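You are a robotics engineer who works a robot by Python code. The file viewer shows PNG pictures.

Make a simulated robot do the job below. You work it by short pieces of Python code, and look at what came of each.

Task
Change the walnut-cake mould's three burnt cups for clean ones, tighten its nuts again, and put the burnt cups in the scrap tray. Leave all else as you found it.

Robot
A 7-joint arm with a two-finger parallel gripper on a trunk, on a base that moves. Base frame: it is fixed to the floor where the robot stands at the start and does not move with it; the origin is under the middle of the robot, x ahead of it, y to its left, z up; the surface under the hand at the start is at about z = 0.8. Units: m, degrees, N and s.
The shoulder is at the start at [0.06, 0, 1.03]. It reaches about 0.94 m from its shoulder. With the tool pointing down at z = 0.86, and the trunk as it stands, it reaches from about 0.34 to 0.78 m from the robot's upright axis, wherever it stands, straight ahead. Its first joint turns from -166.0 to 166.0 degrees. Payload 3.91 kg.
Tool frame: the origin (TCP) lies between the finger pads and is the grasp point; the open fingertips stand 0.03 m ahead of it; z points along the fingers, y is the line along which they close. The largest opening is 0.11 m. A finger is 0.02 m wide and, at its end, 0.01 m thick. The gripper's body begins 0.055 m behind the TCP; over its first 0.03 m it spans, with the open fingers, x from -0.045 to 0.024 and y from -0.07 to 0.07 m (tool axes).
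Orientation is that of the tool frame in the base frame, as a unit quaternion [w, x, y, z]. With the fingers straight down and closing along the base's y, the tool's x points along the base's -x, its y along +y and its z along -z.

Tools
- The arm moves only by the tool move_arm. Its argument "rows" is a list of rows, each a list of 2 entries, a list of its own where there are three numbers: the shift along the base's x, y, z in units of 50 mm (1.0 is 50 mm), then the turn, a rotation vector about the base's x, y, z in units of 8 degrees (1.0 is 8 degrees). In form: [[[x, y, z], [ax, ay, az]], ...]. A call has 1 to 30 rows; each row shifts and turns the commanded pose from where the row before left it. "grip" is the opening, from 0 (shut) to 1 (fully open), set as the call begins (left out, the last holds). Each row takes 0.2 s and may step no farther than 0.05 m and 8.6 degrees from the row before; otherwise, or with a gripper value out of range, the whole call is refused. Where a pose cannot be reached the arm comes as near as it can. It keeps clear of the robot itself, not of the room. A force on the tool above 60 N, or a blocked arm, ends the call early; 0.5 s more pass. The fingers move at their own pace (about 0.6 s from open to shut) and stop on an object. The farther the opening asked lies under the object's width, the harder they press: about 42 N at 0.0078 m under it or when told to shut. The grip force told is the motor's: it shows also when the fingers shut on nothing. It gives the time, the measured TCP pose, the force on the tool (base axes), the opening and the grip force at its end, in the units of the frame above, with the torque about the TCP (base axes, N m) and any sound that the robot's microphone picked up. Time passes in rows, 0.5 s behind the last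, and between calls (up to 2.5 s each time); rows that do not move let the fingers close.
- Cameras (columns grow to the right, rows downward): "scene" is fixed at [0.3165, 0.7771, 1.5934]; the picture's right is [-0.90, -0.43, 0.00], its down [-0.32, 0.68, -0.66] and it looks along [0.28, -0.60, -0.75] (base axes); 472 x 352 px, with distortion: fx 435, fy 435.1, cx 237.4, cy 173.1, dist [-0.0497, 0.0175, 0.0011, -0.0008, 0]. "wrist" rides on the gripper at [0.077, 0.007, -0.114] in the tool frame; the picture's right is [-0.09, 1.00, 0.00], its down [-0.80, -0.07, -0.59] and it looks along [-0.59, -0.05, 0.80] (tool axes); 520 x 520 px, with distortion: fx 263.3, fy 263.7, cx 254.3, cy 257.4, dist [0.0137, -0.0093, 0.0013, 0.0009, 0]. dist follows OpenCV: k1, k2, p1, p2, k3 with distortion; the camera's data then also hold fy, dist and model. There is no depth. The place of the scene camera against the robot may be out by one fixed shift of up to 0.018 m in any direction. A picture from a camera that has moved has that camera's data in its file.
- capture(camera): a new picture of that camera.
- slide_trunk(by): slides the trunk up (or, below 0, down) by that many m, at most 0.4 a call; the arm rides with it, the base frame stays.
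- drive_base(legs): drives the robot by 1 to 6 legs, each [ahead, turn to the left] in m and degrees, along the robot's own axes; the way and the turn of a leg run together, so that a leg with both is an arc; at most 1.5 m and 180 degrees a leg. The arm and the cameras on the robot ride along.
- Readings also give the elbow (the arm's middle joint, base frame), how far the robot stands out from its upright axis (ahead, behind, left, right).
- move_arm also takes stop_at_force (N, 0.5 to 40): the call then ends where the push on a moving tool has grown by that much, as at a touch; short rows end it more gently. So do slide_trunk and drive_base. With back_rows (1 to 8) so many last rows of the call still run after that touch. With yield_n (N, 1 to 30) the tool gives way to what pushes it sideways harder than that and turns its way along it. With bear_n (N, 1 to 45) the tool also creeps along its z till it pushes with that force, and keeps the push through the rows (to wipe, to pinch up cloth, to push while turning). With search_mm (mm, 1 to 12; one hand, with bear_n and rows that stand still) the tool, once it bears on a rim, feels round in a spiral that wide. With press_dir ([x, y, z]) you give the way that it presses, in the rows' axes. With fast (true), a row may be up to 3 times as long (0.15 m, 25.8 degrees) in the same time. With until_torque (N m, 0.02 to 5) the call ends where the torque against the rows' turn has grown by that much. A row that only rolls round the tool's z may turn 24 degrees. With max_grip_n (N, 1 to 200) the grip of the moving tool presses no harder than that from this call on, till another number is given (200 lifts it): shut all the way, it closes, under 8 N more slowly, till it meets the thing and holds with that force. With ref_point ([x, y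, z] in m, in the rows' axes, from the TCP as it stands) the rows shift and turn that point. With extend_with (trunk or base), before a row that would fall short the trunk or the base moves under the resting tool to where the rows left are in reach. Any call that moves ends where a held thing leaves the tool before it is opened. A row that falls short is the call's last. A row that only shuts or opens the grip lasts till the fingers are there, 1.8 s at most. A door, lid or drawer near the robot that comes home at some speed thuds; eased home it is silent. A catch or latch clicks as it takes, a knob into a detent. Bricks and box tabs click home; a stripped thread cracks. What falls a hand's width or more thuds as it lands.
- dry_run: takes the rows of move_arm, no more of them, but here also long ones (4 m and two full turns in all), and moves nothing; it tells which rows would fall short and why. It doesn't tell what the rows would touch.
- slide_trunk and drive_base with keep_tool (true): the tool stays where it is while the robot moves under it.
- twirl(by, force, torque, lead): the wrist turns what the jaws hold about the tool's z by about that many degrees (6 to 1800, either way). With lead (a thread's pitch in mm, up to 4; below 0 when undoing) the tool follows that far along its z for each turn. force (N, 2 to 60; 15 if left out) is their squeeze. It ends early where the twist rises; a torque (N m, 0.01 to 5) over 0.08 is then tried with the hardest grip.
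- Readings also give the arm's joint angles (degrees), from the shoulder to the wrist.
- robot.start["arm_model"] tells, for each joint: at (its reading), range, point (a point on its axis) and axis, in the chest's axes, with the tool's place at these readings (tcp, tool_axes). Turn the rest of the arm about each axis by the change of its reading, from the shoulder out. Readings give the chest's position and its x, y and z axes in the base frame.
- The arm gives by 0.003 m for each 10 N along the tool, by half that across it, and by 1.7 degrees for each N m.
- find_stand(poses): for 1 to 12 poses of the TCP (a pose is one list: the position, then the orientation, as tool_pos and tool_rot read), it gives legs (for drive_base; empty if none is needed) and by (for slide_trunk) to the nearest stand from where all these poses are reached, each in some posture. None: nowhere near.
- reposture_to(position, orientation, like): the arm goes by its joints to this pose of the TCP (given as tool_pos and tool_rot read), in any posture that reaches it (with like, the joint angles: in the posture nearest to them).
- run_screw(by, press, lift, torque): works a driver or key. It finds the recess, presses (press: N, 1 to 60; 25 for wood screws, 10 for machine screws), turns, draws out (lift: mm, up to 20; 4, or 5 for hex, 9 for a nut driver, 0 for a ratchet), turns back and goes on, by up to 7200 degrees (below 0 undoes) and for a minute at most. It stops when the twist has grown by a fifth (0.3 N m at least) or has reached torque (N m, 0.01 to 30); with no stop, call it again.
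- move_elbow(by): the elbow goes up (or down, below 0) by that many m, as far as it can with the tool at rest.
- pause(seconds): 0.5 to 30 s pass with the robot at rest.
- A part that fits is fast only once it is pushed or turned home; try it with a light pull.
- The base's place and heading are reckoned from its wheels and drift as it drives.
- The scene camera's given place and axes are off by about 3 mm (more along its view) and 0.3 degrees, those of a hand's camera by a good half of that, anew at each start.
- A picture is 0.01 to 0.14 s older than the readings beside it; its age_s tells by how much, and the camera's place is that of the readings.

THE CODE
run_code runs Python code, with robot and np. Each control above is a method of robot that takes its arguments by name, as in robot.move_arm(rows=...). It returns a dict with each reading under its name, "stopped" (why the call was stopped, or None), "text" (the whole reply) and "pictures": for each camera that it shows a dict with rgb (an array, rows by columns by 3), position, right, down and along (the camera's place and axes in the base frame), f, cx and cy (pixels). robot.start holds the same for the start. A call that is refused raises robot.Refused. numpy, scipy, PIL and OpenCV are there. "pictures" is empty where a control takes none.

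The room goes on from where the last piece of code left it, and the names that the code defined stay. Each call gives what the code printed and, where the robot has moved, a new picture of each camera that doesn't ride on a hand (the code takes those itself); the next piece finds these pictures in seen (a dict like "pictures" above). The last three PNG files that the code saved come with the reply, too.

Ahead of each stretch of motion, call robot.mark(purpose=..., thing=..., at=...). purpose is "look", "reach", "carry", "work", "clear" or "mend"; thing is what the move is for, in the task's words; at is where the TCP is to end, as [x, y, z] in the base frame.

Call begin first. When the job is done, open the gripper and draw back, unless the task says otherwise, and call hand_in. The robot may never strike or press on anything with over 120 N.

Request:
begin()

```text
The code runs in /workdir/runs/start0.
clock: 0.0
tool_pos: [0.4716, -0.1204, 0.9885]
tool_rot: [-0.001, 0.0, 1.0, 0.0]
contact_force: [-0.2, 0.4, -0.2]
moment: [-0.01, 0.02, 0.02]
opening: 0.1097
gripper_force: 0.1
joint angles: [16.8, 14.9, 0.6, 114.5, -0.2, 50.6, -16.1]
elbow: [0.1906, -0.036, 1.3882]
trunk travel left (down, up): [-0.475, 0.135]
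robot x, y, heading: [0.0004, -0.0015, 0.1]
stands out: [0.526, 0.25, 0.258, 0.258]
chest position: [0.0006, -0.0009, 1.0313]
chest axes: [[1.0, 0.0, 0.0], [0.0, 1.0, 0.0], [0.0, 0.0, 1.0]]
at 0 s; pictures: scene
```

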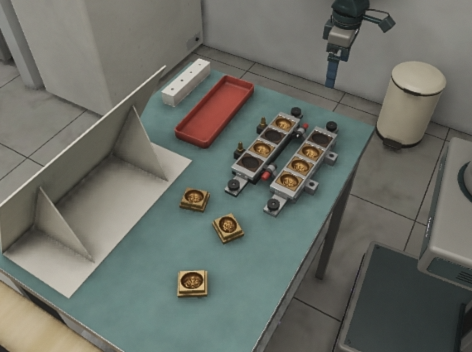

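```python
import cv2, json
from PIL import Image
print({k:v for k,v in robot.start.items() if k not in('pictures',)})
r=robot.capture(camera='scene'); s=r['pictures']['scene']
print({k:v for k,v in s.items() if k!='rgb'})
Image.fromarray(s['rgb']).resize((1416,1056),Image.LANCZOS).save('s.png')
r=robot.capture(camera='wrist'); w=r['pictures']['wrist']
print({k:v for k,v in w.items() if k!='rgb'})
Image.fromarray(w['rgb']).resize((1040,1040),Image.LANCZOS).save('w.png')
```

```text
{'stopped': None, 'text': 'clock: 0.0\ntool_pos: [0.4716, -0.1204, 0.9885]\ntool_rot: [-0.001, 0.0, 1.0, 0.0]\ncontact_force: [-0.2, 0.4, -0.2]\nmoment: [-0.01, 0.02, 0.02]\nopening: 0.1097\ngripper_force: 0.1\njoint angles: [16.8, 14.9, 0.6, 114.5, -0.2, 50.6, -16.1]\nelbow: [0.1906, -0.036, 1.3882]\ntrunk travel left (down, up): [-0.475, 0.135]\nrobot x, y, heading: [0.0004, -0.0015, 0.1]\nstands out: [0.526, 0.25, 0.258, 0.258]\nchest position: [0.0006, -0.0009, 1.0313]\nchest axes: [[1.0, 0.0, 0.0], [0.0, 1.0, 0.0], [0.0, 0.0, 1.0]]', 'clock': 0.0, 'tool_pos': [0.4716, -0.1204, 0.9885], 'tool_rot': [-0.001, 0.0, 1.0, 0.0], 'contact_force': [-0.2, 0.4, -0.2], 'moment': [-0.01, 0.02, 0.02], 'opening': 0.1097, 'gripper_force': 0.1, 'joint angles': [16.8, 14.9, 0.6, 114.5, -0.2, 50.6, -16.1], 'elbow': [0.1906, -0.036, 1.3882], 'trunk travel left (down, up)': [-0.475, 0.135], 'robot x, y, heading': [0.0004, -0.0015, 0.1], 'stands out': [0.526, 0.25, 0.258, 0.258], 'chest position': [0.0006, -0.0009, 1.0313], 'chest axes': [[1.0, 0.0, 0.0], [0.0, 1.0, 0.0], [0.0, 0.0, 1.0]], 'arm_model': {'at': [16.79, 14.94, 0.61, 114.51, -0.22, 50.55, -16.06], 'range': [[-164.0, 164.0], [-84.0, 118.0], [-147.0, 147.0], [2.0, 147.0], [-164.0, 164.0], [-115.0, 115.0], [-172.0, 172.0]], 'point': [[0.06, 0.0, -0.1599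], [0.06, 0.0, 0.0001], [0.0881, -0.0085, 0.1102], [0.1888, -0.0385, 0.3575], [0.2949, -0.0693, 0.3155], [0.4716, -0.1201, 0.1643], [0.4716, -0.1202, 0.0943]], 'axis': [[0.0, 0.0, -1.0], [0.2889, 0.9574, 0.0], [0.2468, -0.0745, 0.9662], [0.2791, 0.9603, 0.0028], [0.7421, -0.2139, -0.6353], [0.2768, 0.9609, -0.0002], [0.0, -0.0002, -1.0]], 'slides': [False, False, False, False, False, False, False], 'tcp': [0.4716, -0.1202, -0.0407], 'tool_axes': [[-1.0, 0.0001, 0.0], [0.0001, 1.0, -0.0002], [0.0, -0.0002, -1.0]]}}
{'position': array([0.3165, 0.7771, 1.5934]), 'right': array([-0.9049, -0.4256,  0.    ]), 'down': array([-0.3185,  0.6773, -0.6631]), 'along': array([ 0.2822, -0.6001, -0.7485]), 'f': 435.0, 'cx': 237.4, 'cy': 173.1, 'fy': 435.1, 'dist': array([-0.0497,  0.0175,  0.0011, -0.0008,  0.    ]), 'model': 'radial', 'age_s': 0.044}
{'position': array([ 0.3945, -0.1143,  1.1032]), 'right': array([ 0.0873,  0.9962, -0.0015]), 'down': array([ 0.8009, -0.0693,  0.5948]), 'along': array([ 0.5924, -0.0531, -0.8039]), 'f': 263.3, 'cx': 254.3, 'cy': 257.4, 'fy': 263.7, 'dist': array([ 0.0137, -0.0093,  0.0013,  0.0009,  0.    ]), 'model': 'radial', 'age_s': 0.043}
at 0 s; pictures: s.png, w.png
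```

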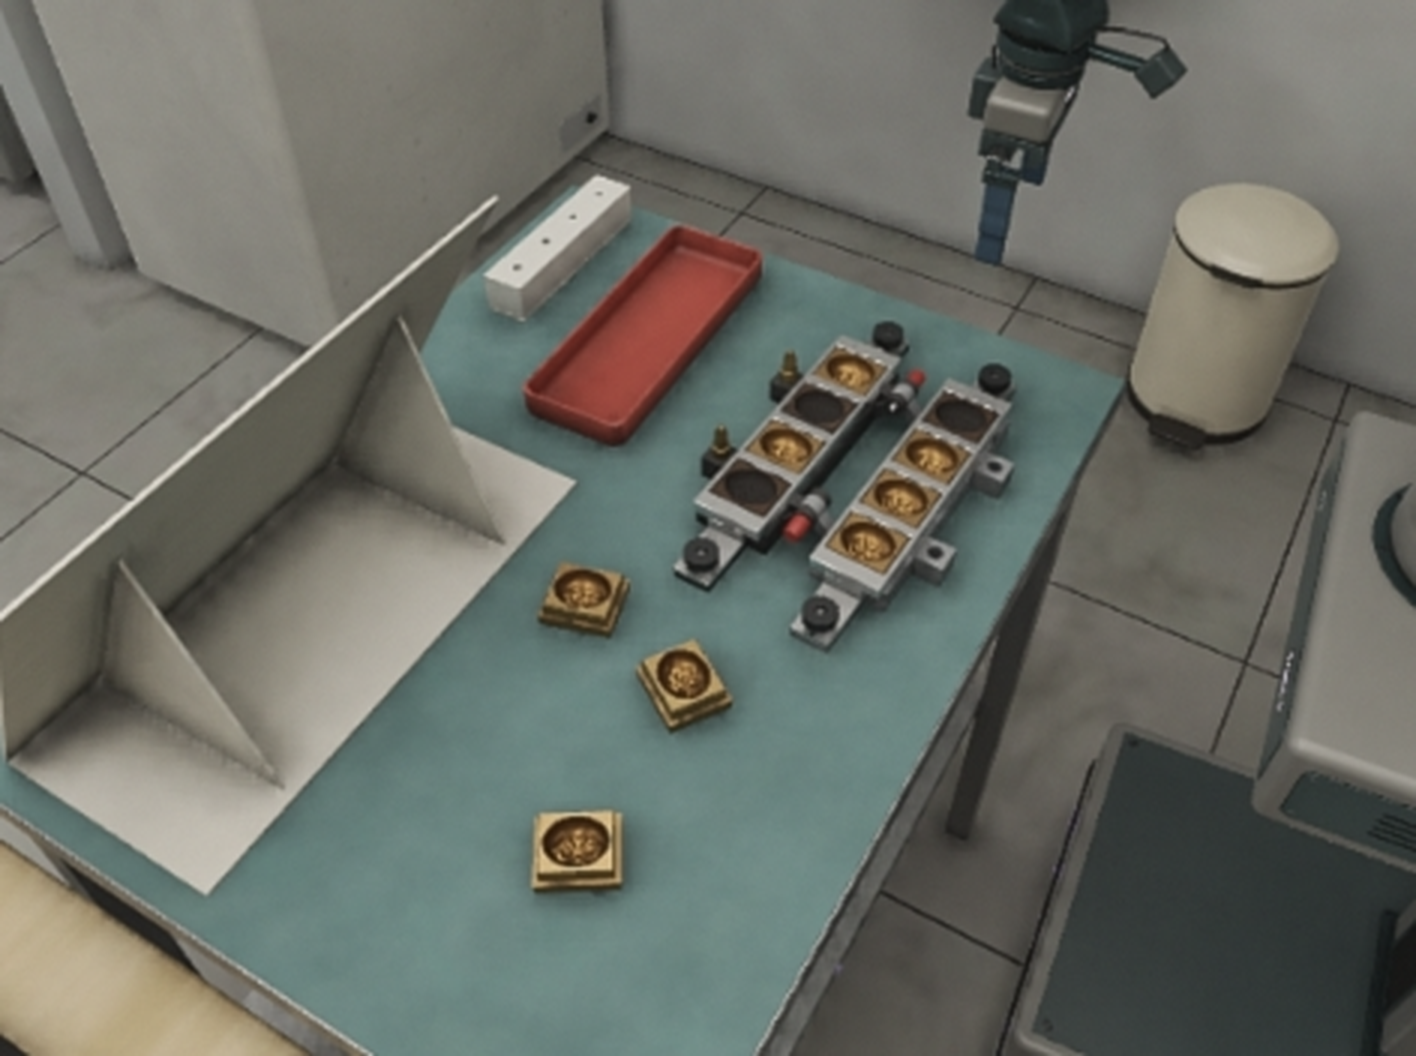

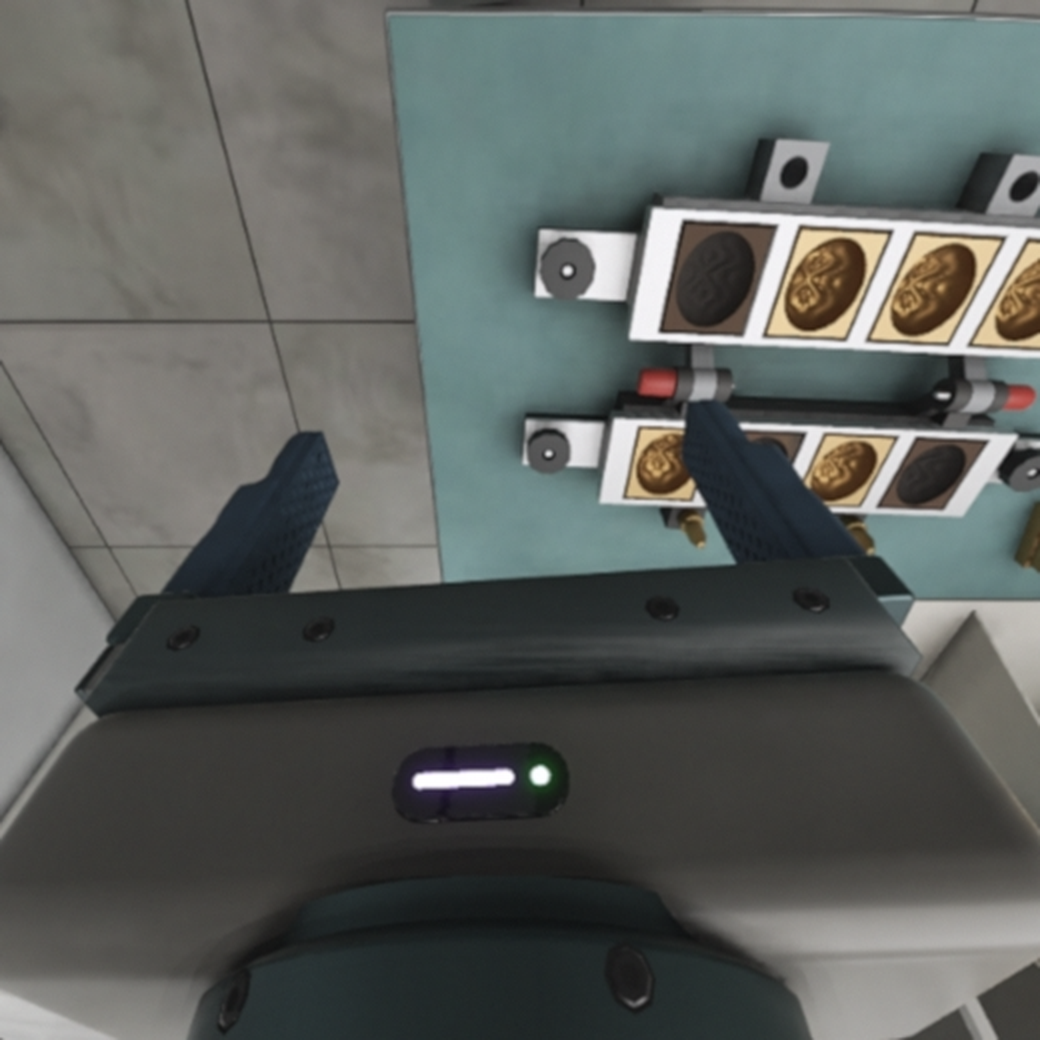

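```python
def crop(p,x0,y0,x1,y1,sc,name,grid=True):
    im=cv2.resize(p['rgb'][y0:y1,x0:x1],None,fx=sc,fy=sc,interpolation=cv2.INTER_CUBIC)
    im=np.ascontiguousarray(im)
    if grid:
        st=10 if sc>=6 else 20
        for x in range((x0//st+1)*st,x1,st):
            X=int((x-x0+0.5)*sc); cv2.line(im,(X,0),(X,8),(255,255,0),1); cv2.putText(im,str(x),(X-12,20),0,0.35,(255,255,0),1)
        for y in range((y0//st+1)*st,y1,st):
            Y=int((y-y0+0.5)*sc); cv2.line(im,(0,Y),(8,Y),(255,255,0),1); cv2.putText(im,str(y),(10,Y+4),0,0.35,(255,255,0),1)
    Image.fromarray(im).save(name)
s0=s;w0=w
crop(s,215,95,345,225,9,'a.png')
crop(w,250,55,520,290,5,'b.png')
crop(s,150,50,270,160,9,'c.png')
```

```text
at 0 s; pictures: a.png, b.png, c.png
```

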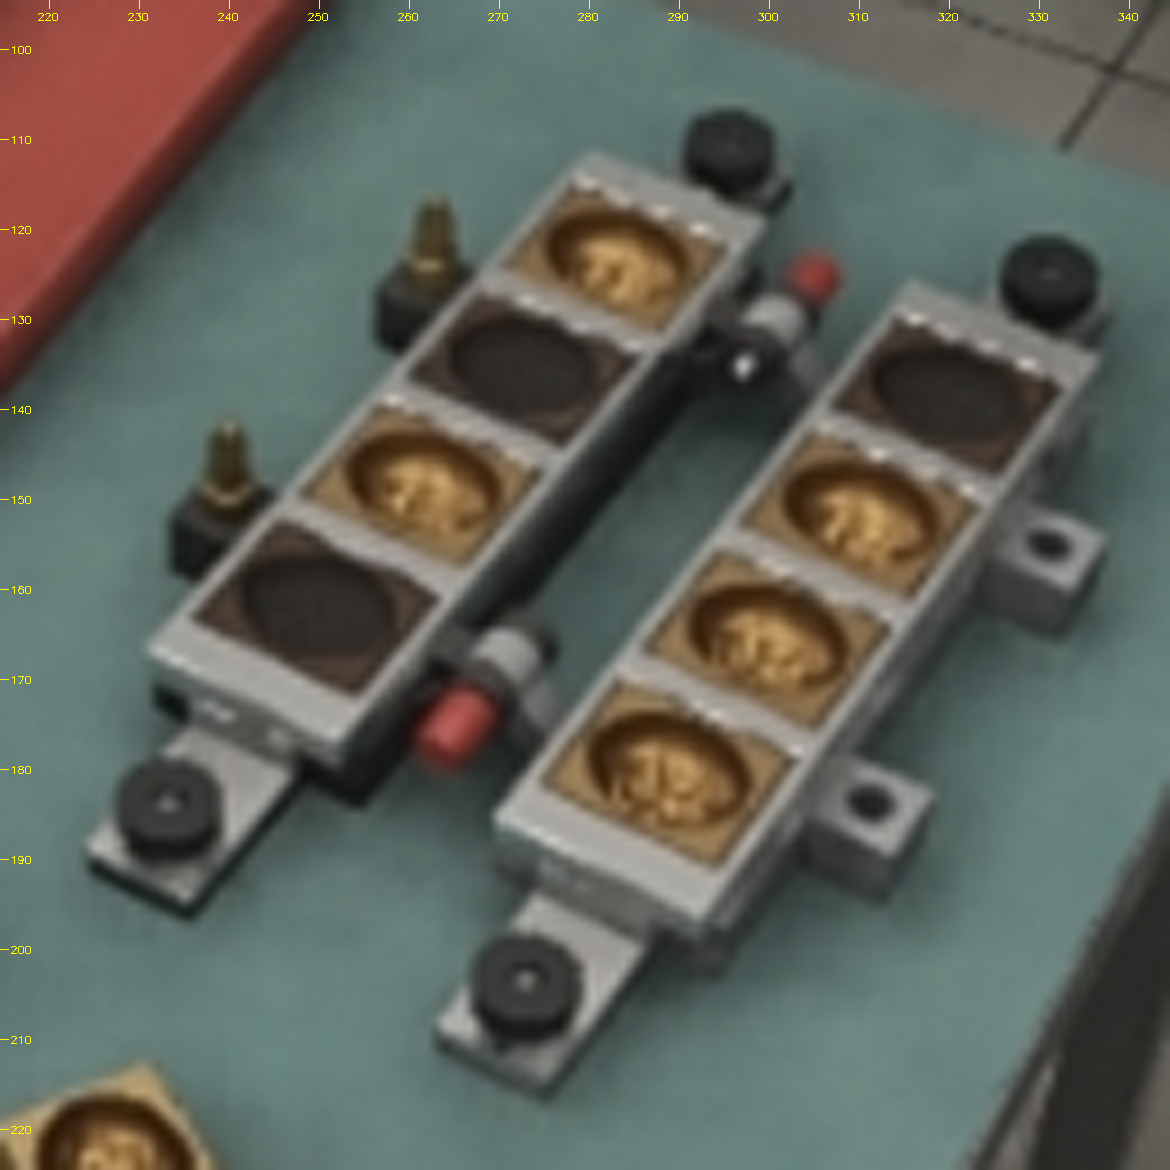

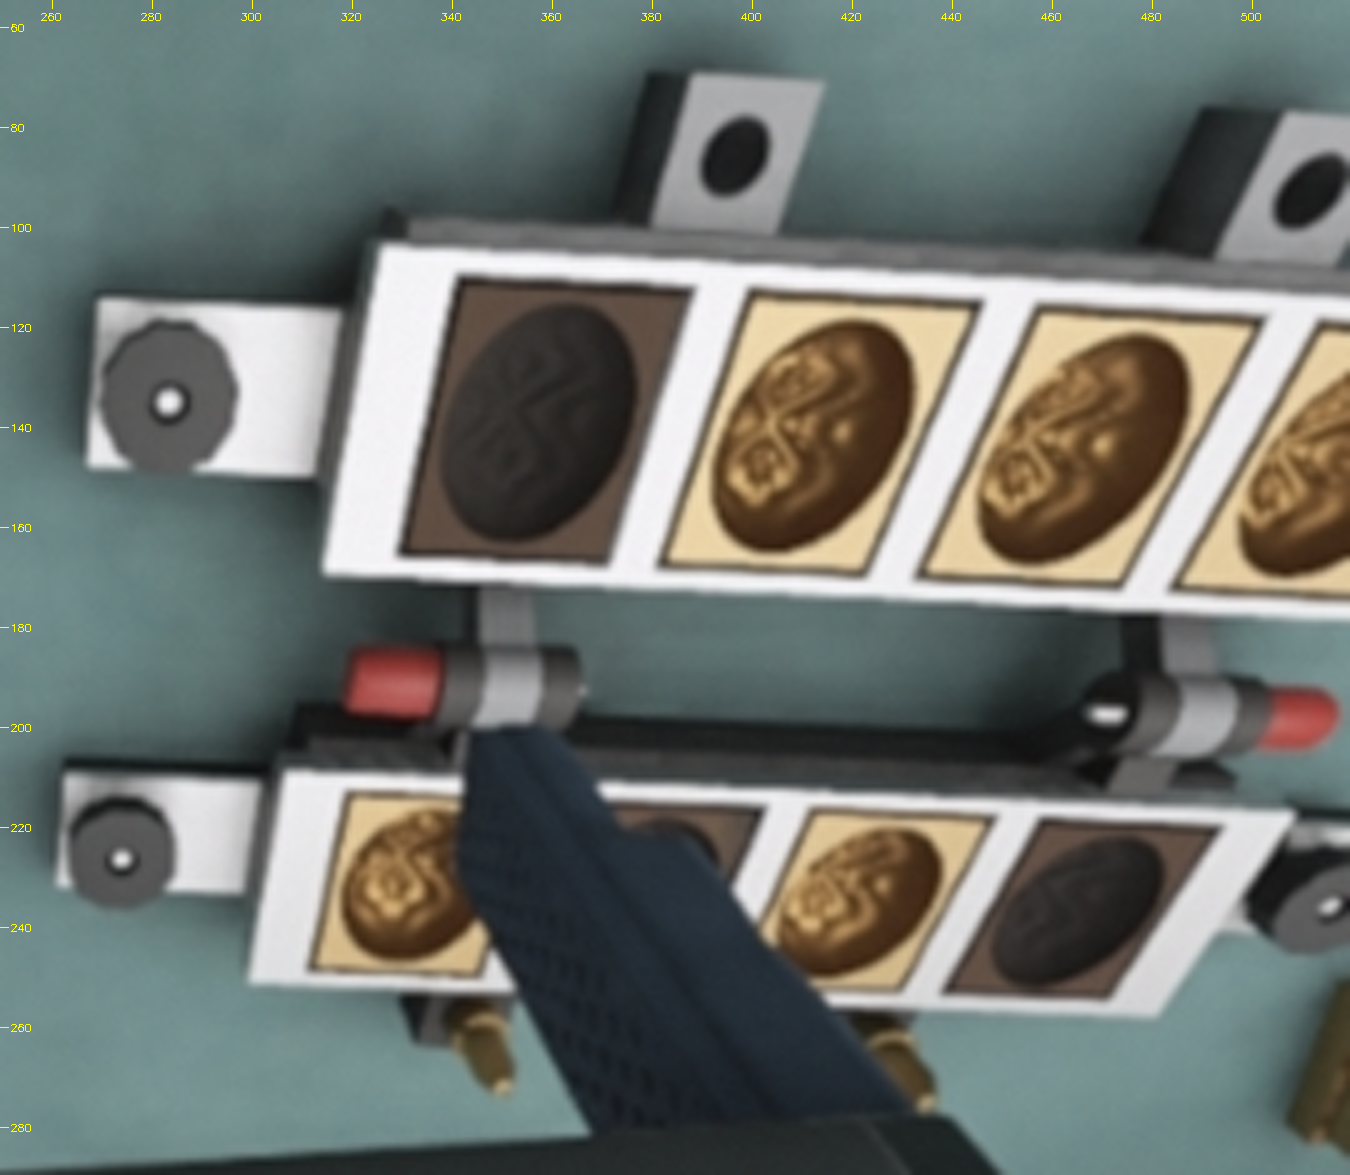

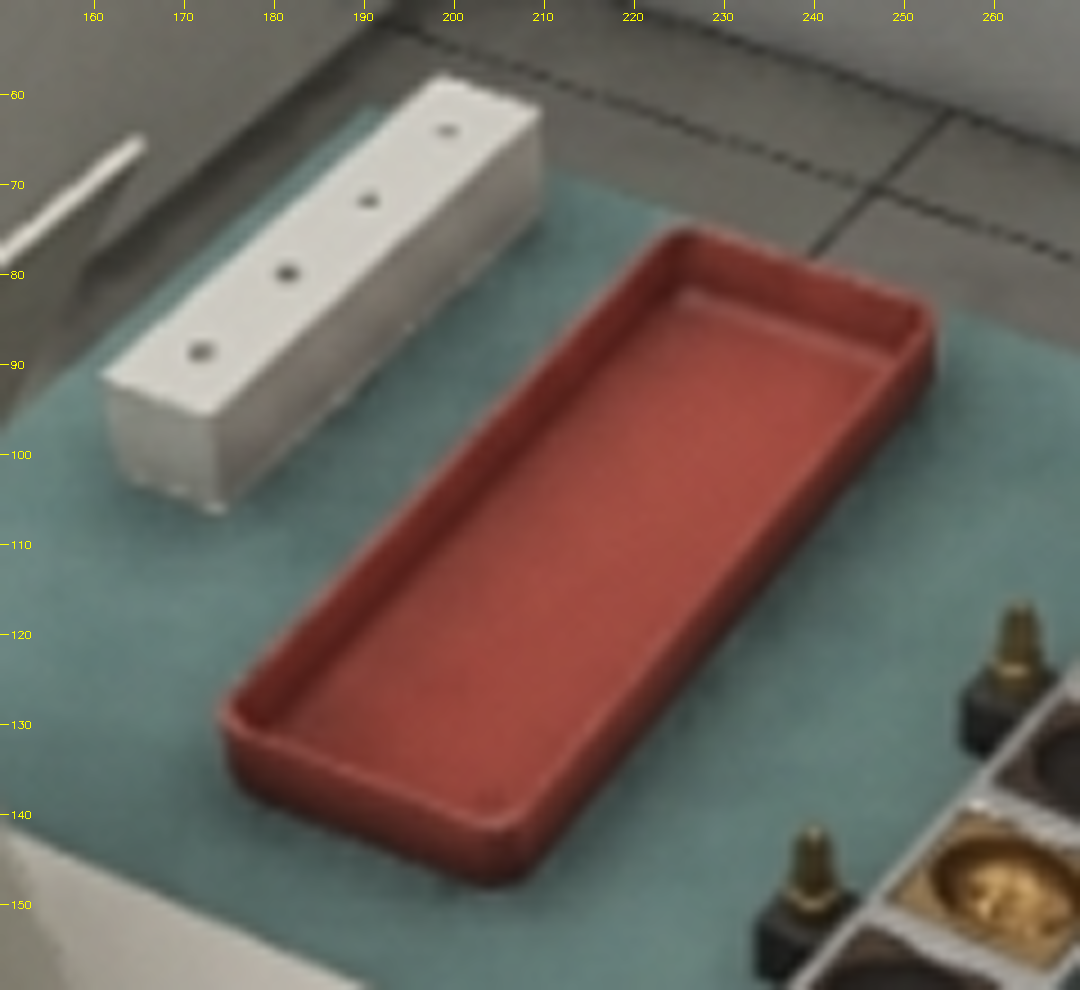

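```python
from scipy.spatial.transform import Rotation as Rot
from scipy.optimize import least_squares
np.set_printoptions(precision=4,suppress=True,linewidth=150)
def KD(p): return np.array([[p['f'],0,p['cx']],[0,p['fy'],p['cy']],[0,0,1.]]),np.array(p['dist'],float)
def RM(p): return np.array([p['right'],p['down'],p['along']],float)
def ray(p,u,v):
    K,D=KD(p); x=cv2.undistortPoints(np.array([[[u,v]]],float),K,D)[0,0]
    d=RM(p).T@np.array([x[0],x[1],1]); return np.array(p['position'],float),d/np.linalg.norm(d)
def onz(p,u,v,z):
    o,d=ray(p,u,v); return o+d*(z-o[2])/d[2]
def proj(p,X):
    K,D=KD(p); X=np.atleast_2d(np.array(X,float)); Xc=(X-p['position'])@RM(p).T
    return cv2.projectPoints(Xc,np.zeros(3),np.zeros(3),K,D)[0][:,0]
def tri(obs):
    A=np.zeros((3,3));b=np.zeros(3);R=[]
    for p,u,v in obs:
        o,d=ray(p,u,v);M=np.eye(3)-np.outer(d,d);A+=M;b+=M@o;R.append((M,o))
    X=np.linalg.solve(A,b); return X,[round(float(np.linalg.norm(M@(X-o))),4) for M,o in R]
def A(x,y,x0=215,y0=95,sc=9): return (x0+x/sc-.5,y0+y/sc-.5)
def B(x,y): return A(x,y,250,55,5)
pairs={'nutNR':(A(1049,275),B(169,402)),'nutFR':(A(730,146),B(121,859)),'nutFL':(A(169,803),B(1330,905)),
'holeR':(A(1048,546),B(735,156)),'holeL':(A(870,801),B(1311,191)),
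'N c1':(A(1100,355),B(381,244)),'N c2':(A(910,283),B(323,574)),'F c1':(A(767,220),B(283,770)),'F c2':(A(590,152),B(248,982)),
'F c3':(A(148,647),B(1160,1016)),'F c4':(A(334,755),B(1296,812)),'pinR':(A(435,203),B(502,1086)),'pinL':(A(229,425),B(926,1103))}
for k,(a,b) in pairs.items(): print(k,*tri([(s0,*a),(w0,*b)]))
print('table corner',tri([(s0,1124/3-.5,380/3-.5),(w0,388/2-.5,13/2-.5)]))
```

```text
nutNR [ 0.4539 -0.0918  0.8287] [0.0008, 0.0008]
nutFR [ 0.5562 -0.1057  0.8276] [0.0024, 0.0024]
nutFL [0.599  0.1939 0.8219] [0.0029, 0.0029]
holeR [0.4229 0.0092 0.8242] [0.0005, 0.0005]
holeL [0.4376 0.1152 0.8223] [0.0009, 0.0009]
N c1 [ 0.4295 -0.0552  0.8381] [0.0007, 0.0007]
N c2 [ 0.4874 -0.0622  0.8365] [0.0011, 0.0011]
F c1 [ 0.532  -0.0691  0.8364] [0.0027, 0.0027]
F c2 [ 0.5902 -0.0761  0.8352] [0.0028, 0.0028]
F c3 [0.6231 0.156  0.8322] [0.0031, 0.0031]
F c4 [0.5659 0.1658 0.8288] [0.0019, 0.0019]
pinR [ 0.6151 -0.0158  0.8528] [0.0033, 0.0033]
pinL [0.6303 0.0902 0.8519] [0.0034, 0.0034]
table corner (array([ 0.3526, -0.1613,  0.8079]), [0.0007, 0.0007])
at 0 s; pictures: none, as the robot has not moved
```

```python
def ortho(p,z,x0,x1,y0,y1,res,name=None,step=0.05):
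    # picture: up = +x, left = +y
    xs=np.arange(x1,x0,-res); ys=np.arange(y1,y0,-res)
    X,Y=np.meshgrid(xs,ys,indexing='ij')
    P=np.stack([X,Y,np.full_like(X,z)],-1).reshape(-1,3)
    Xc=(P-p['position'])@RM(p).T
    K,D=KD(p); x=Xc[:,0]/Xc[:,2]; y=Xc[:,1]/Xc[:,2]; r2=x*x+y*y
    f=1+D[0]*r2+D[1]*r2**2+D[4]*r2**3
    xd=x*f+2*D[2]*x*y+D[3]*(r2+2*x*x); yd=y*f+D[2]*(r2+2*y*y)+2*D[3]*x*y
    u=(xd*K[0,0]+K[0,2]); v=(yd*K[1,1]+K[1,2]); u[(Xc[:,2]<0)|(r2>3)]=-10
    im=cv2.remap(p['rgb'],u.reshape(X.shape).astype('f4'),v.reshape(X.shape).astype('f4'),cv2.INTER_CUBIC)
    if name:
        o=im.copy()
        for xx in np.arange(np.ceil(x0/step)*step,x1,step):
            r=int(round((x1-xx)/res)); cv2.line(o,(0,r),(o.shape[1],r),(255,255,0),1)
        for yy in np.arange(np.ceil(y0/step)*step,y1,step):
            c=int(round((y1-yy)/res)); cv2.line(o,(c,0),(c,o.shape[0]),(255,255,0),1)
        o=cv2.addWeighted(o,0.25,im,0.75,0)
        for xx in np.arange(np.ceil(x0/step)*step,x1,step):
            r=int(round((x1-xx)/res)); cv2.putText(o,'%.3f'%xx,(2,r-2),0,0.4,(255,255,0),1)
        for yy in np.arange(np.ceil(y0/step)*step,y1,step):
            c=int(round((y1-yy)/res)); cv2.putText(o,'%.3f'%yy,(c+2,12),0,0.4,(255,255,0),1)
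        Image.fromarray(o).save(name)
    return im
ortho(s0,0.805,0.3,1.0,-0.25,0.75,0.0008,'a.png')
crop(s0,305,20,375,100,12,'b.png')
for sy in(-1,1):
  print([proj(s0,[0.4716+dx,-0.1204+sy*dy,0.9585]) for dx in(-.01,.01) for dy in (0.055,0.065)])
crop(s0,165,175,255,310,8,'c.png')
```

```text
[array([[346.2066,  65.7715]]), array([[347.2689,  63.7068]]), array([[338.528 ,  63.7714]]), array([[339.6287,  61.7277]])]
[array([[333.6491,  90.1579]]), array([[332.422 ,  92.5389]]), array([[325.524 ,  87.9008]]), array([[324.254 ,  90.2558]])]
at 0 s; pictures: a.png, b.png, c.png
```

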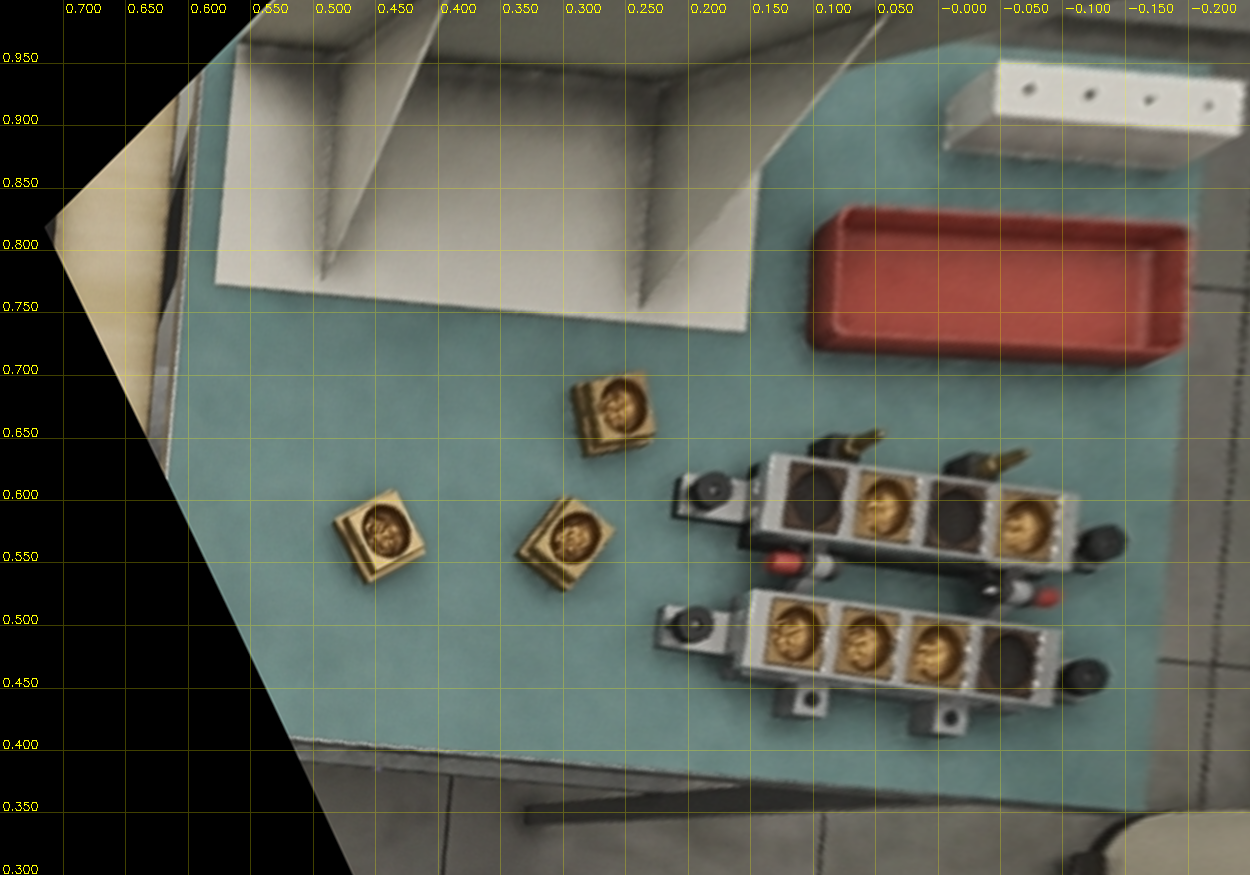

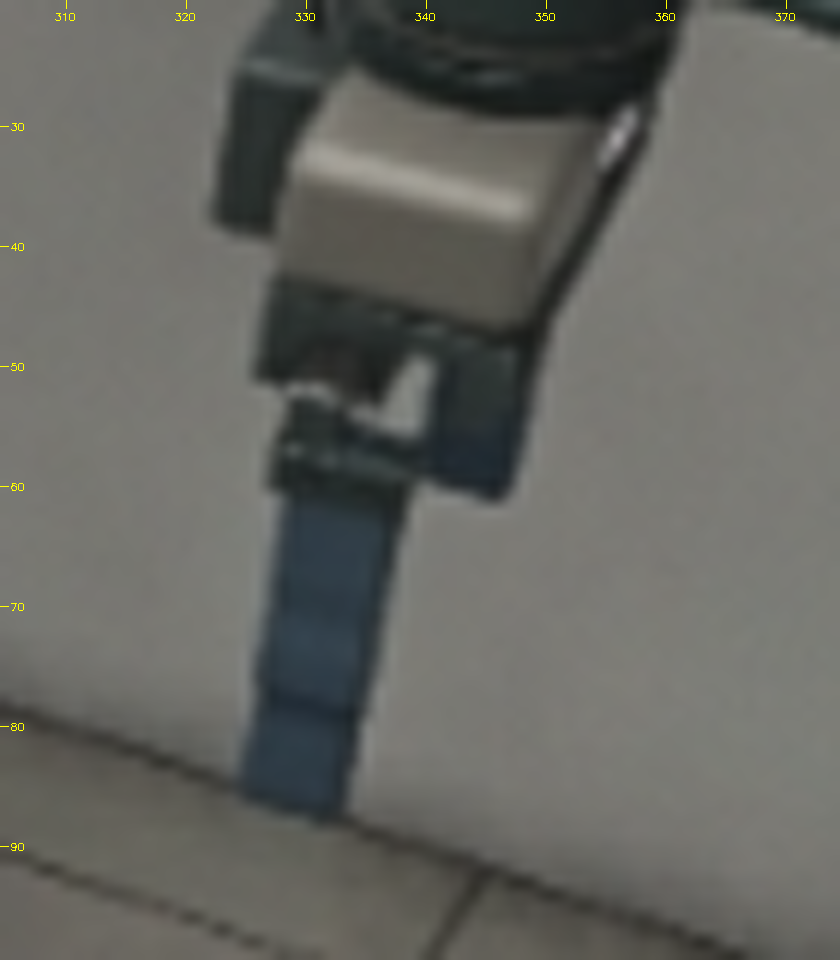

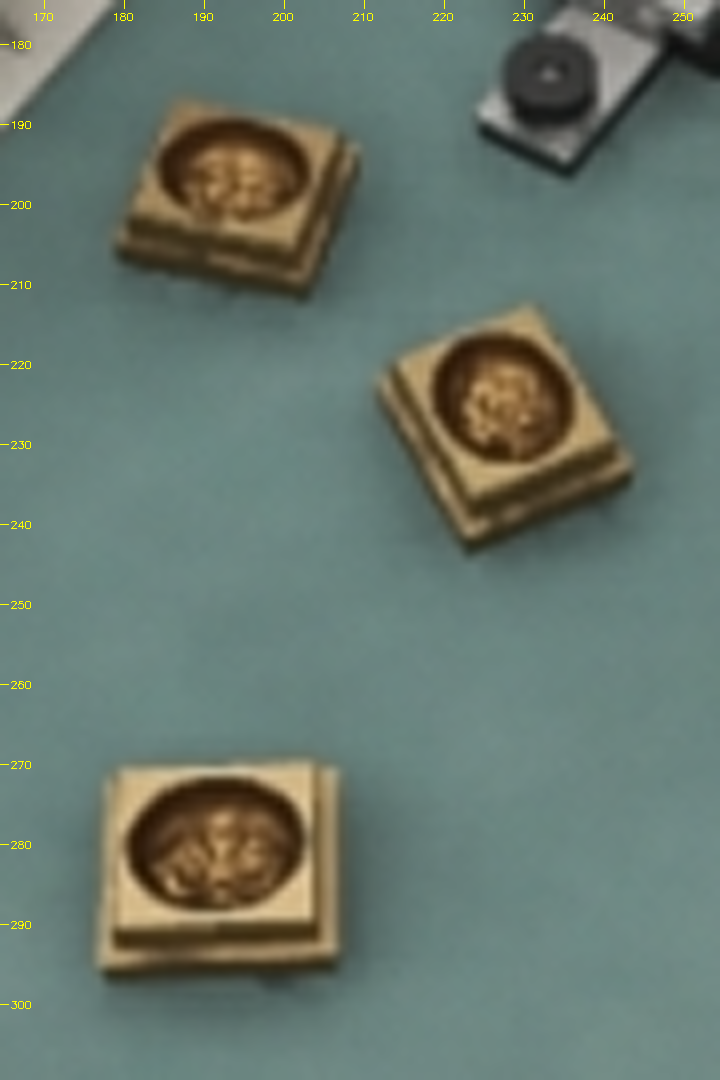

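```python
R0=Rot.from_quat([0,1,0,0])
def q2R(q): return Rot.from_quat([q[1],q[2],q[3],q[0]])
def Ryaw(y): return Rot.from_euler('z',y,degrees=True)*R0
def yawof(R): 
    m=(R*R0.inv()).as_matrix(); return np.degrees(np.arctan2(m[1,0],m[0,0]))
ST={'r':robot.start,'p':np.array(robot.start['tool_pos']),'R':q2R(robot.start['tool_rot'])}
def show(r):
    R=q2R(r['tool_rot'])
    print('t',r['clock'],'pos',r['tool_pos'],'yaw %.1f'%yawof(R),'z-axis',R.as_matrix()[:,2],'F',r['contact_force'],'M',r['moment'],'open',r['opening'],'gf',r['gripper_force'],'stop',r['stopped'])
    known=('clock','tool_pos','tool_rot','contact_force','moment','opening','gripper_force','elbow','trunk travel','robot x','stands out','chest')
    for l in r['text'].split('\n'):
        if not l.startswith(known): print('   ',l)
def sync(r):
    ST['r']=r; ST['p']=np.array(r['tool_pos']); ST['R']=q2R(r['tool_rot'])
def mkrows(wps,v=0.04,w=8.0,ease=True):
    # wps: list of (pos,Rot); a flowing path through them
    P=[ST['p']]+[np.array(a,float) for a,b in wps]; Rs=[ST['R']]+[b for a,b in wps]
    c=[max(np.linalg.norm(P[i+1]-P[i])/v,np.degrees((Rs[i+1]*Rs[i].inv()).magnitude())/w,1e-6) for i in range(len(wps))]
    S=np.r_[0,np.cumsum(c)]; T=S[-1]
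    n=int(np.ceil(T+(1.0 if ease and T>1 else 0)))
    wt=np.ones(n)
    if ease and n>2: wt[0]=wt[-1]=0.5
    ss=np.cumsum(wt)/wt.sum()*T
    rows=[];pp,RR=P[0],Rs[0]
    for s_ in ss:
        i=min(np.searchsorted(S,s_-1e-9)-1,len(c)-1); i=max(i,0); f=(s_-S[i])/c[i]
        p=P[i]+f*(P[i+1]-P[i]); R=Rot.from_rotvec(f*(Rs[i+1]*Rs[i].inv()).as_rotvec())*Rs[i]
        rows.append([list(map(float,(p-pp)/0.05)),list(map(float,np.degrees((R*RR.inv()).as_rotvec())/8))]); pp,RR=p,R
    return rows
Z=[[0,0,0],[0,0,0]]
def path(wps,v=0.04,w=8.0,opening=None,hold=0,pre=0,quiet=False,**kw):
    wps=[(a,Ryaw(b) if np.isscalar(b) else b) for a,b in wps]
    rows=[Z]*pre+mkrows(wps,v,w)+[Z]*hold
    if opening is not None: kw['grip']=float(min(1,opening/0.11))
    r=robot.move_arm(rows=rows,**kw); sync(r)
    if not quiet: show(r)
    return r
def go(p,yaw,**kw): return path([(p,yaw)],**kw)
def grip(opening,n=1,**kw):
    r=robot.move_arm(rows=[Z]*n,grip=float(min(1,opening/0.11)),**kw); sync(r); show(r); return r
W={}
def snap(k,name='w.png'):
    p=robot.capture(camera='wrist')['pictures']['wrist']; p['tp']=ST['p'].copy(); p['tR']=ST['R']; p['open']=ST['r']['opening']; W[k]=p
    if name: crop(p,0,0,520,330,2.5,name)
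    return p
w0['tp']=ST['p'].copy(); w0['tR']=ST['R']; W['0']=w0
robot.mark(purpose='reach',thing='near right nut',at=[0.452,-0.092,0.848])
go([0.452,-0.092,0.915],82,opening=0.045)
snap('1')
```

```text
t 2.9 pos [0.4512, -0.0926, 0.9154] yaw 82.3 z-axis [ 0.003   0.0026 -1.    ] F [-0.3, -0.6, -0.1] M [-0.03, -0.01, 0.03] open 0.0447 gf 0.0 stop None
    joint angles: [27.1, 19.8, 15.8, 123.7, -8.5, 37.3, -87.5]
    joints allow a turn about the tool's z of: [330.0, -140.0]
at 3 s; pictures: scene, w.png
```

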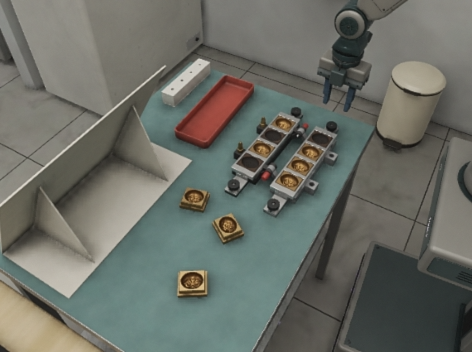

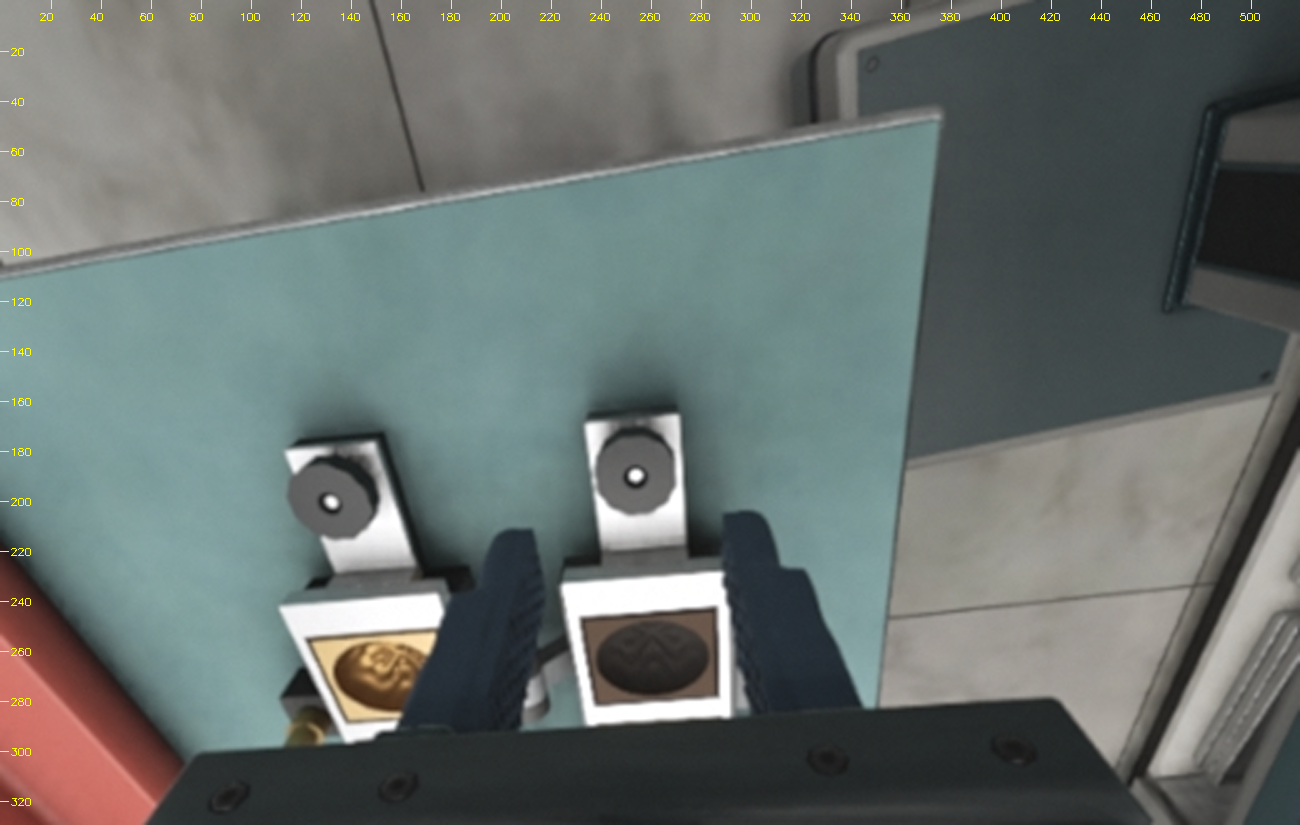

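```python
s1=seen['scene']
crop(W['1'],100,150,320,300,6,'a.png')
crop(W['0'],255,95,385,265,7,'b.png')
crop(s1,305,50,375,150,10,'c.png')
```

```text
at 3 s; pictures: a.png, b.png, c.png
```

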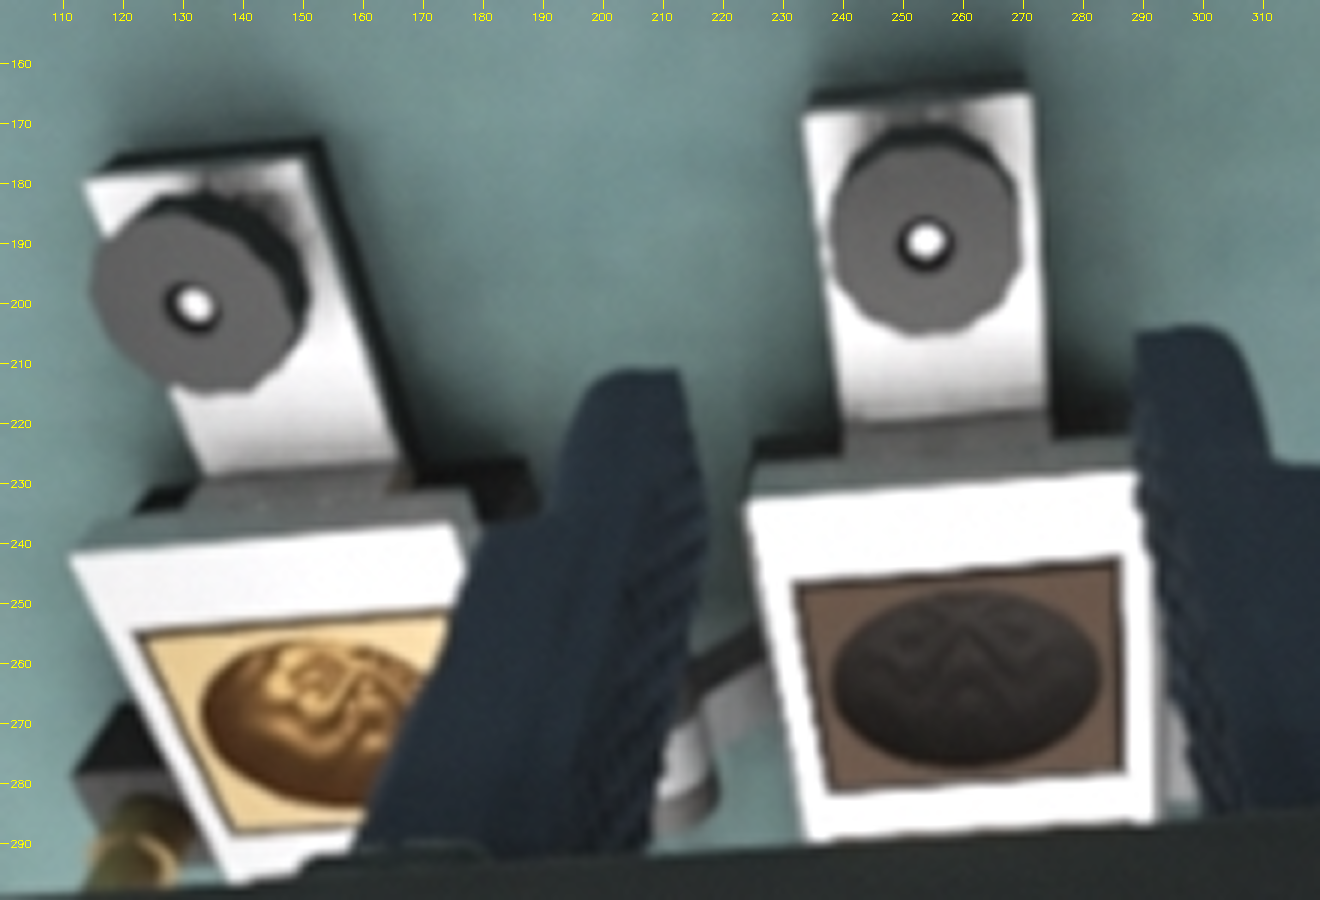

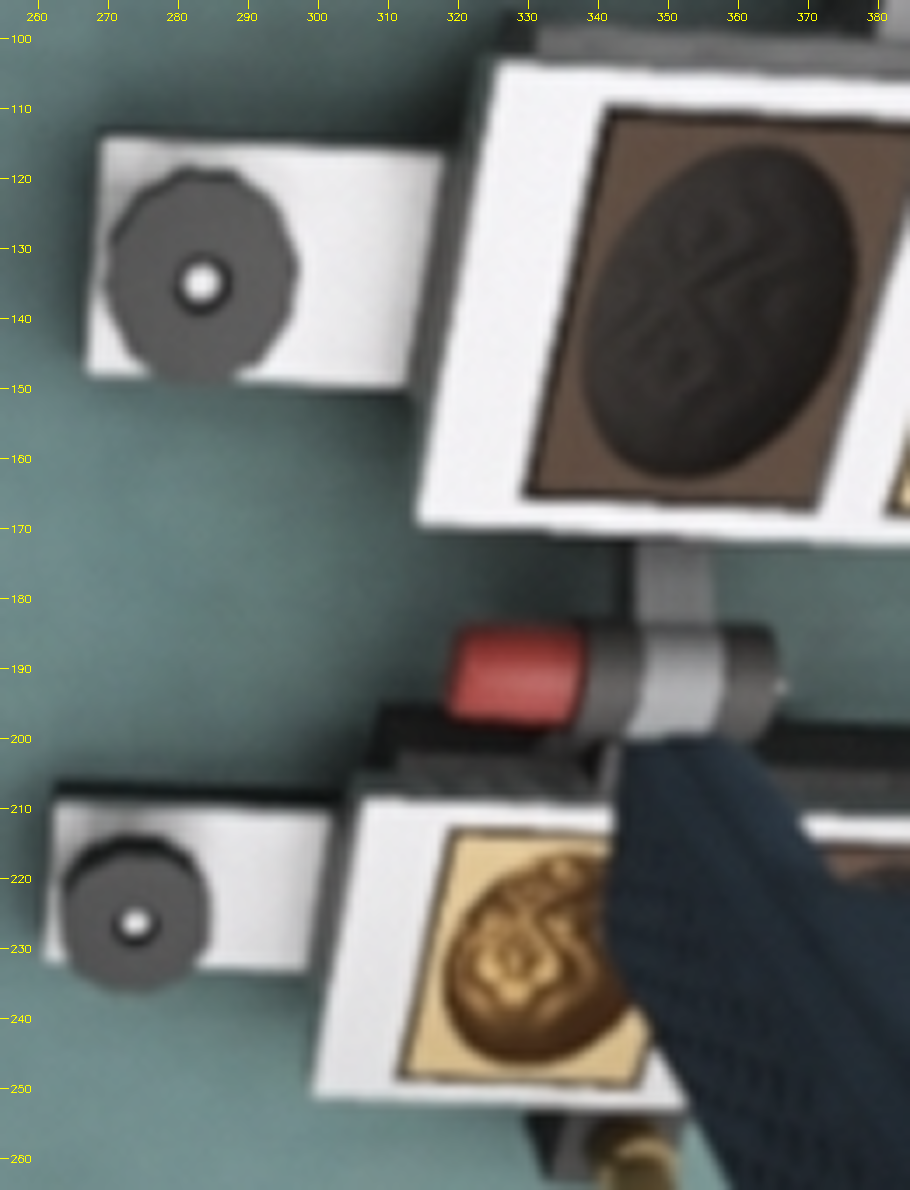

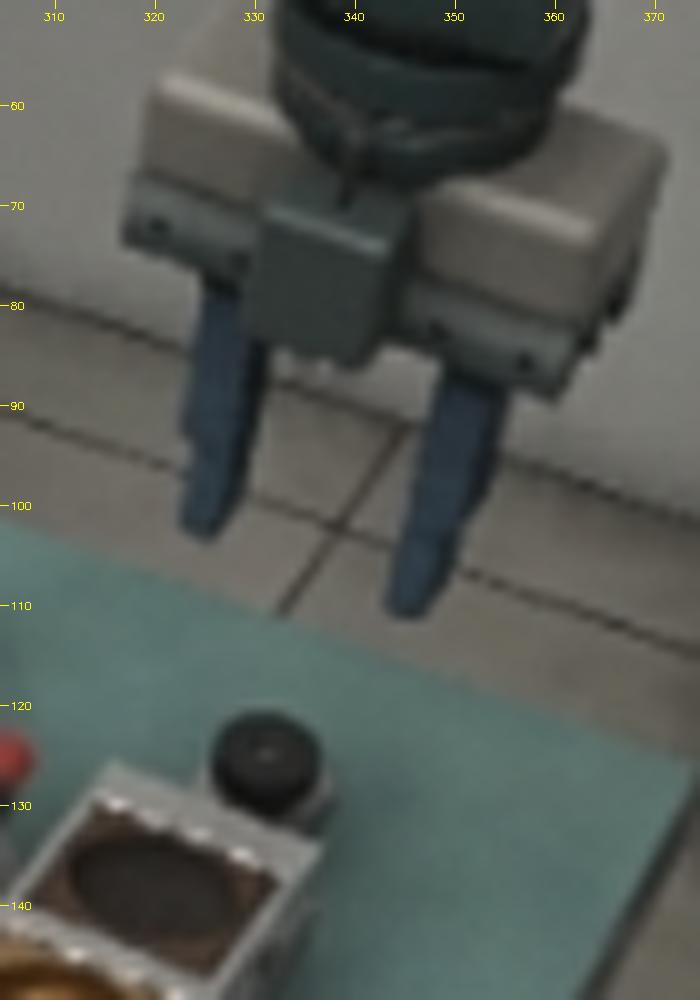

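```python
def A1(x,y): return A(x,y,100,150,6)
def A0(x,y): return A(x,y,255,95,7)
OBS={
'studNR':[('0',A0(201,283)),('1',A1(926,241)),('s',A(1049,275))],
'studFR':[('0',A0(135,923)),('1',A1(195,303)),('s',A(730,146))],
'tabN1':[('0',A0(101,137)),('1',A1(1032,93))],
'tabN2':[('0',A0(86,375)),('1',A1(803,116))],
'tabF1':[('0',A0(55,801)),('1',A1(304,158))],
'tabF2':[('0',A0(45,961)),('1',A1(82,180))],
'Nc1':[('0',A0(496,60)),('s',A(1100,355))],
'Nc2':[('0',A0(415,524)),('1',A1(747,503)),('s',A(910,283))],
'Fc1':[('0',A0(361,797)),('1',A1(451,524)),('s',A(767,220))],
'Fc2':[('0',A0(313,1097)),('1',A1(69,554)),('s',A(590,152))],
'w1':[('0',A0(603,103)),('1',A1(1123,555))],
'w2':[('0',A0(521,499)),('1',A1(790,580))],
'w3':[('0',B(609,567)),('1',A1(826,796))],
'w4':[('0',B(696,286)),('1',A1(1127,773))],
'Fc3':[('0',B(1160,1016)),('s',A(148,647))],
'Fc4':[('0',B(1296,812)),('s',A(334,755))],
'studFL':[('0',B(1330,905)),('s',A(169,803))],
'holeR':[('0',B(735,156)),('s',A(1048,546))],
'holeL':[('0',B(1311,191)),('s',A(870,801))],
'pinR':[('0',B(502,1086)),('s',A(435,203))],
'pinL':[('0',B(926,1103)),('s',A(229,425))],
'tcorner':[('0',(388/2-.5,13/2-.5)),('1',(941/2.5-.5,112/2.5-.5)),('s',(374.2,126.2))],
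}
for k,o in OBS.items():
    oo=[(W[c],*uv) for c,uv in o if c!='s']
    if len(oo)>1: print(k,*tri(oo))
def tool2w(p,X): return p['tp']+p['tR'].apply(X)
for c in '01':
    p=W[c]; op=[0.1097,0.0447][int(c)]
    print([proj(p,tool2w(p,[0.01,sy*op/2,0.03])) for sy in(-1,1)])
    print('cam in tool',p['tR'].inv().apply(p['position']-p['tp']), p['tR'].inv().apply(RM(p)))
```

```text
studNR [ 0.4528 -0.092   0.8362] [0.0014, 0.0014]
studFR [ 0.5469 -0.1056  0.8399] [0.0003, 0.0003]
tabN1 [ 0.4362 -0.1038  0.8246] [0.0016, 0.0016]
tabN2 [ 0.4654 -0.1079  0.8268] [0.0013, 0.0013]
tabF1 [ 0.5295 -0.1172  0.8292] [0.0006, 0.0006]
tabF2 [ 0.5586 -0.1211  0.83  ] [0.0002, 0.0002]
Nc2 [ 0.4847 -0.0637  0.8438] [0.001, 0.001]
Fc1 [ 0.5248 -0.0705  0.846 ] [0.0007, 0.0007]
Fc2 [ 0.5801 -0.0769  0.8448] [0.0002, 0.0002]
w1 [ 0.4356 -0.0419  0.8402] [0.0014, 0.0014]
w2 [ 0.4832 -0.0487  0.8415] [0.0008, 0.0008]
w3 [ 0.4893 -0.0066  0.8405] [0.0008, 0.0008]
w4 [0.4415 0.0012 0.8378] [0.0012, 0.0012]
tcorner [ 0.3542 -0.1603  0.8035] [0.0022, 0.0022]
[array([[163.9171, 210.8227]]), array([[348.3053, 195.8988]])]
cam in tool [ 0.0773  0.0061 -0.1145] [[-0.0873  0.9962  0.0013]
 [-0.7997 -0.0693 -0.5964]
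 [-0.594  -0.0531  0.8027]]
[array([[218.6706, 206.5837]]), array([[294.2119, 200.2269]])]
cam in tool [ 0.0766  0.0052 -0.1137] [[-0.0908  0.9959  0.0017]
 [-0.8007 -0.072  -0.5947]
 [-0.5921 -0.0553  0.8039]]
at 3 s; pictures: none, as the robot has not moved
```

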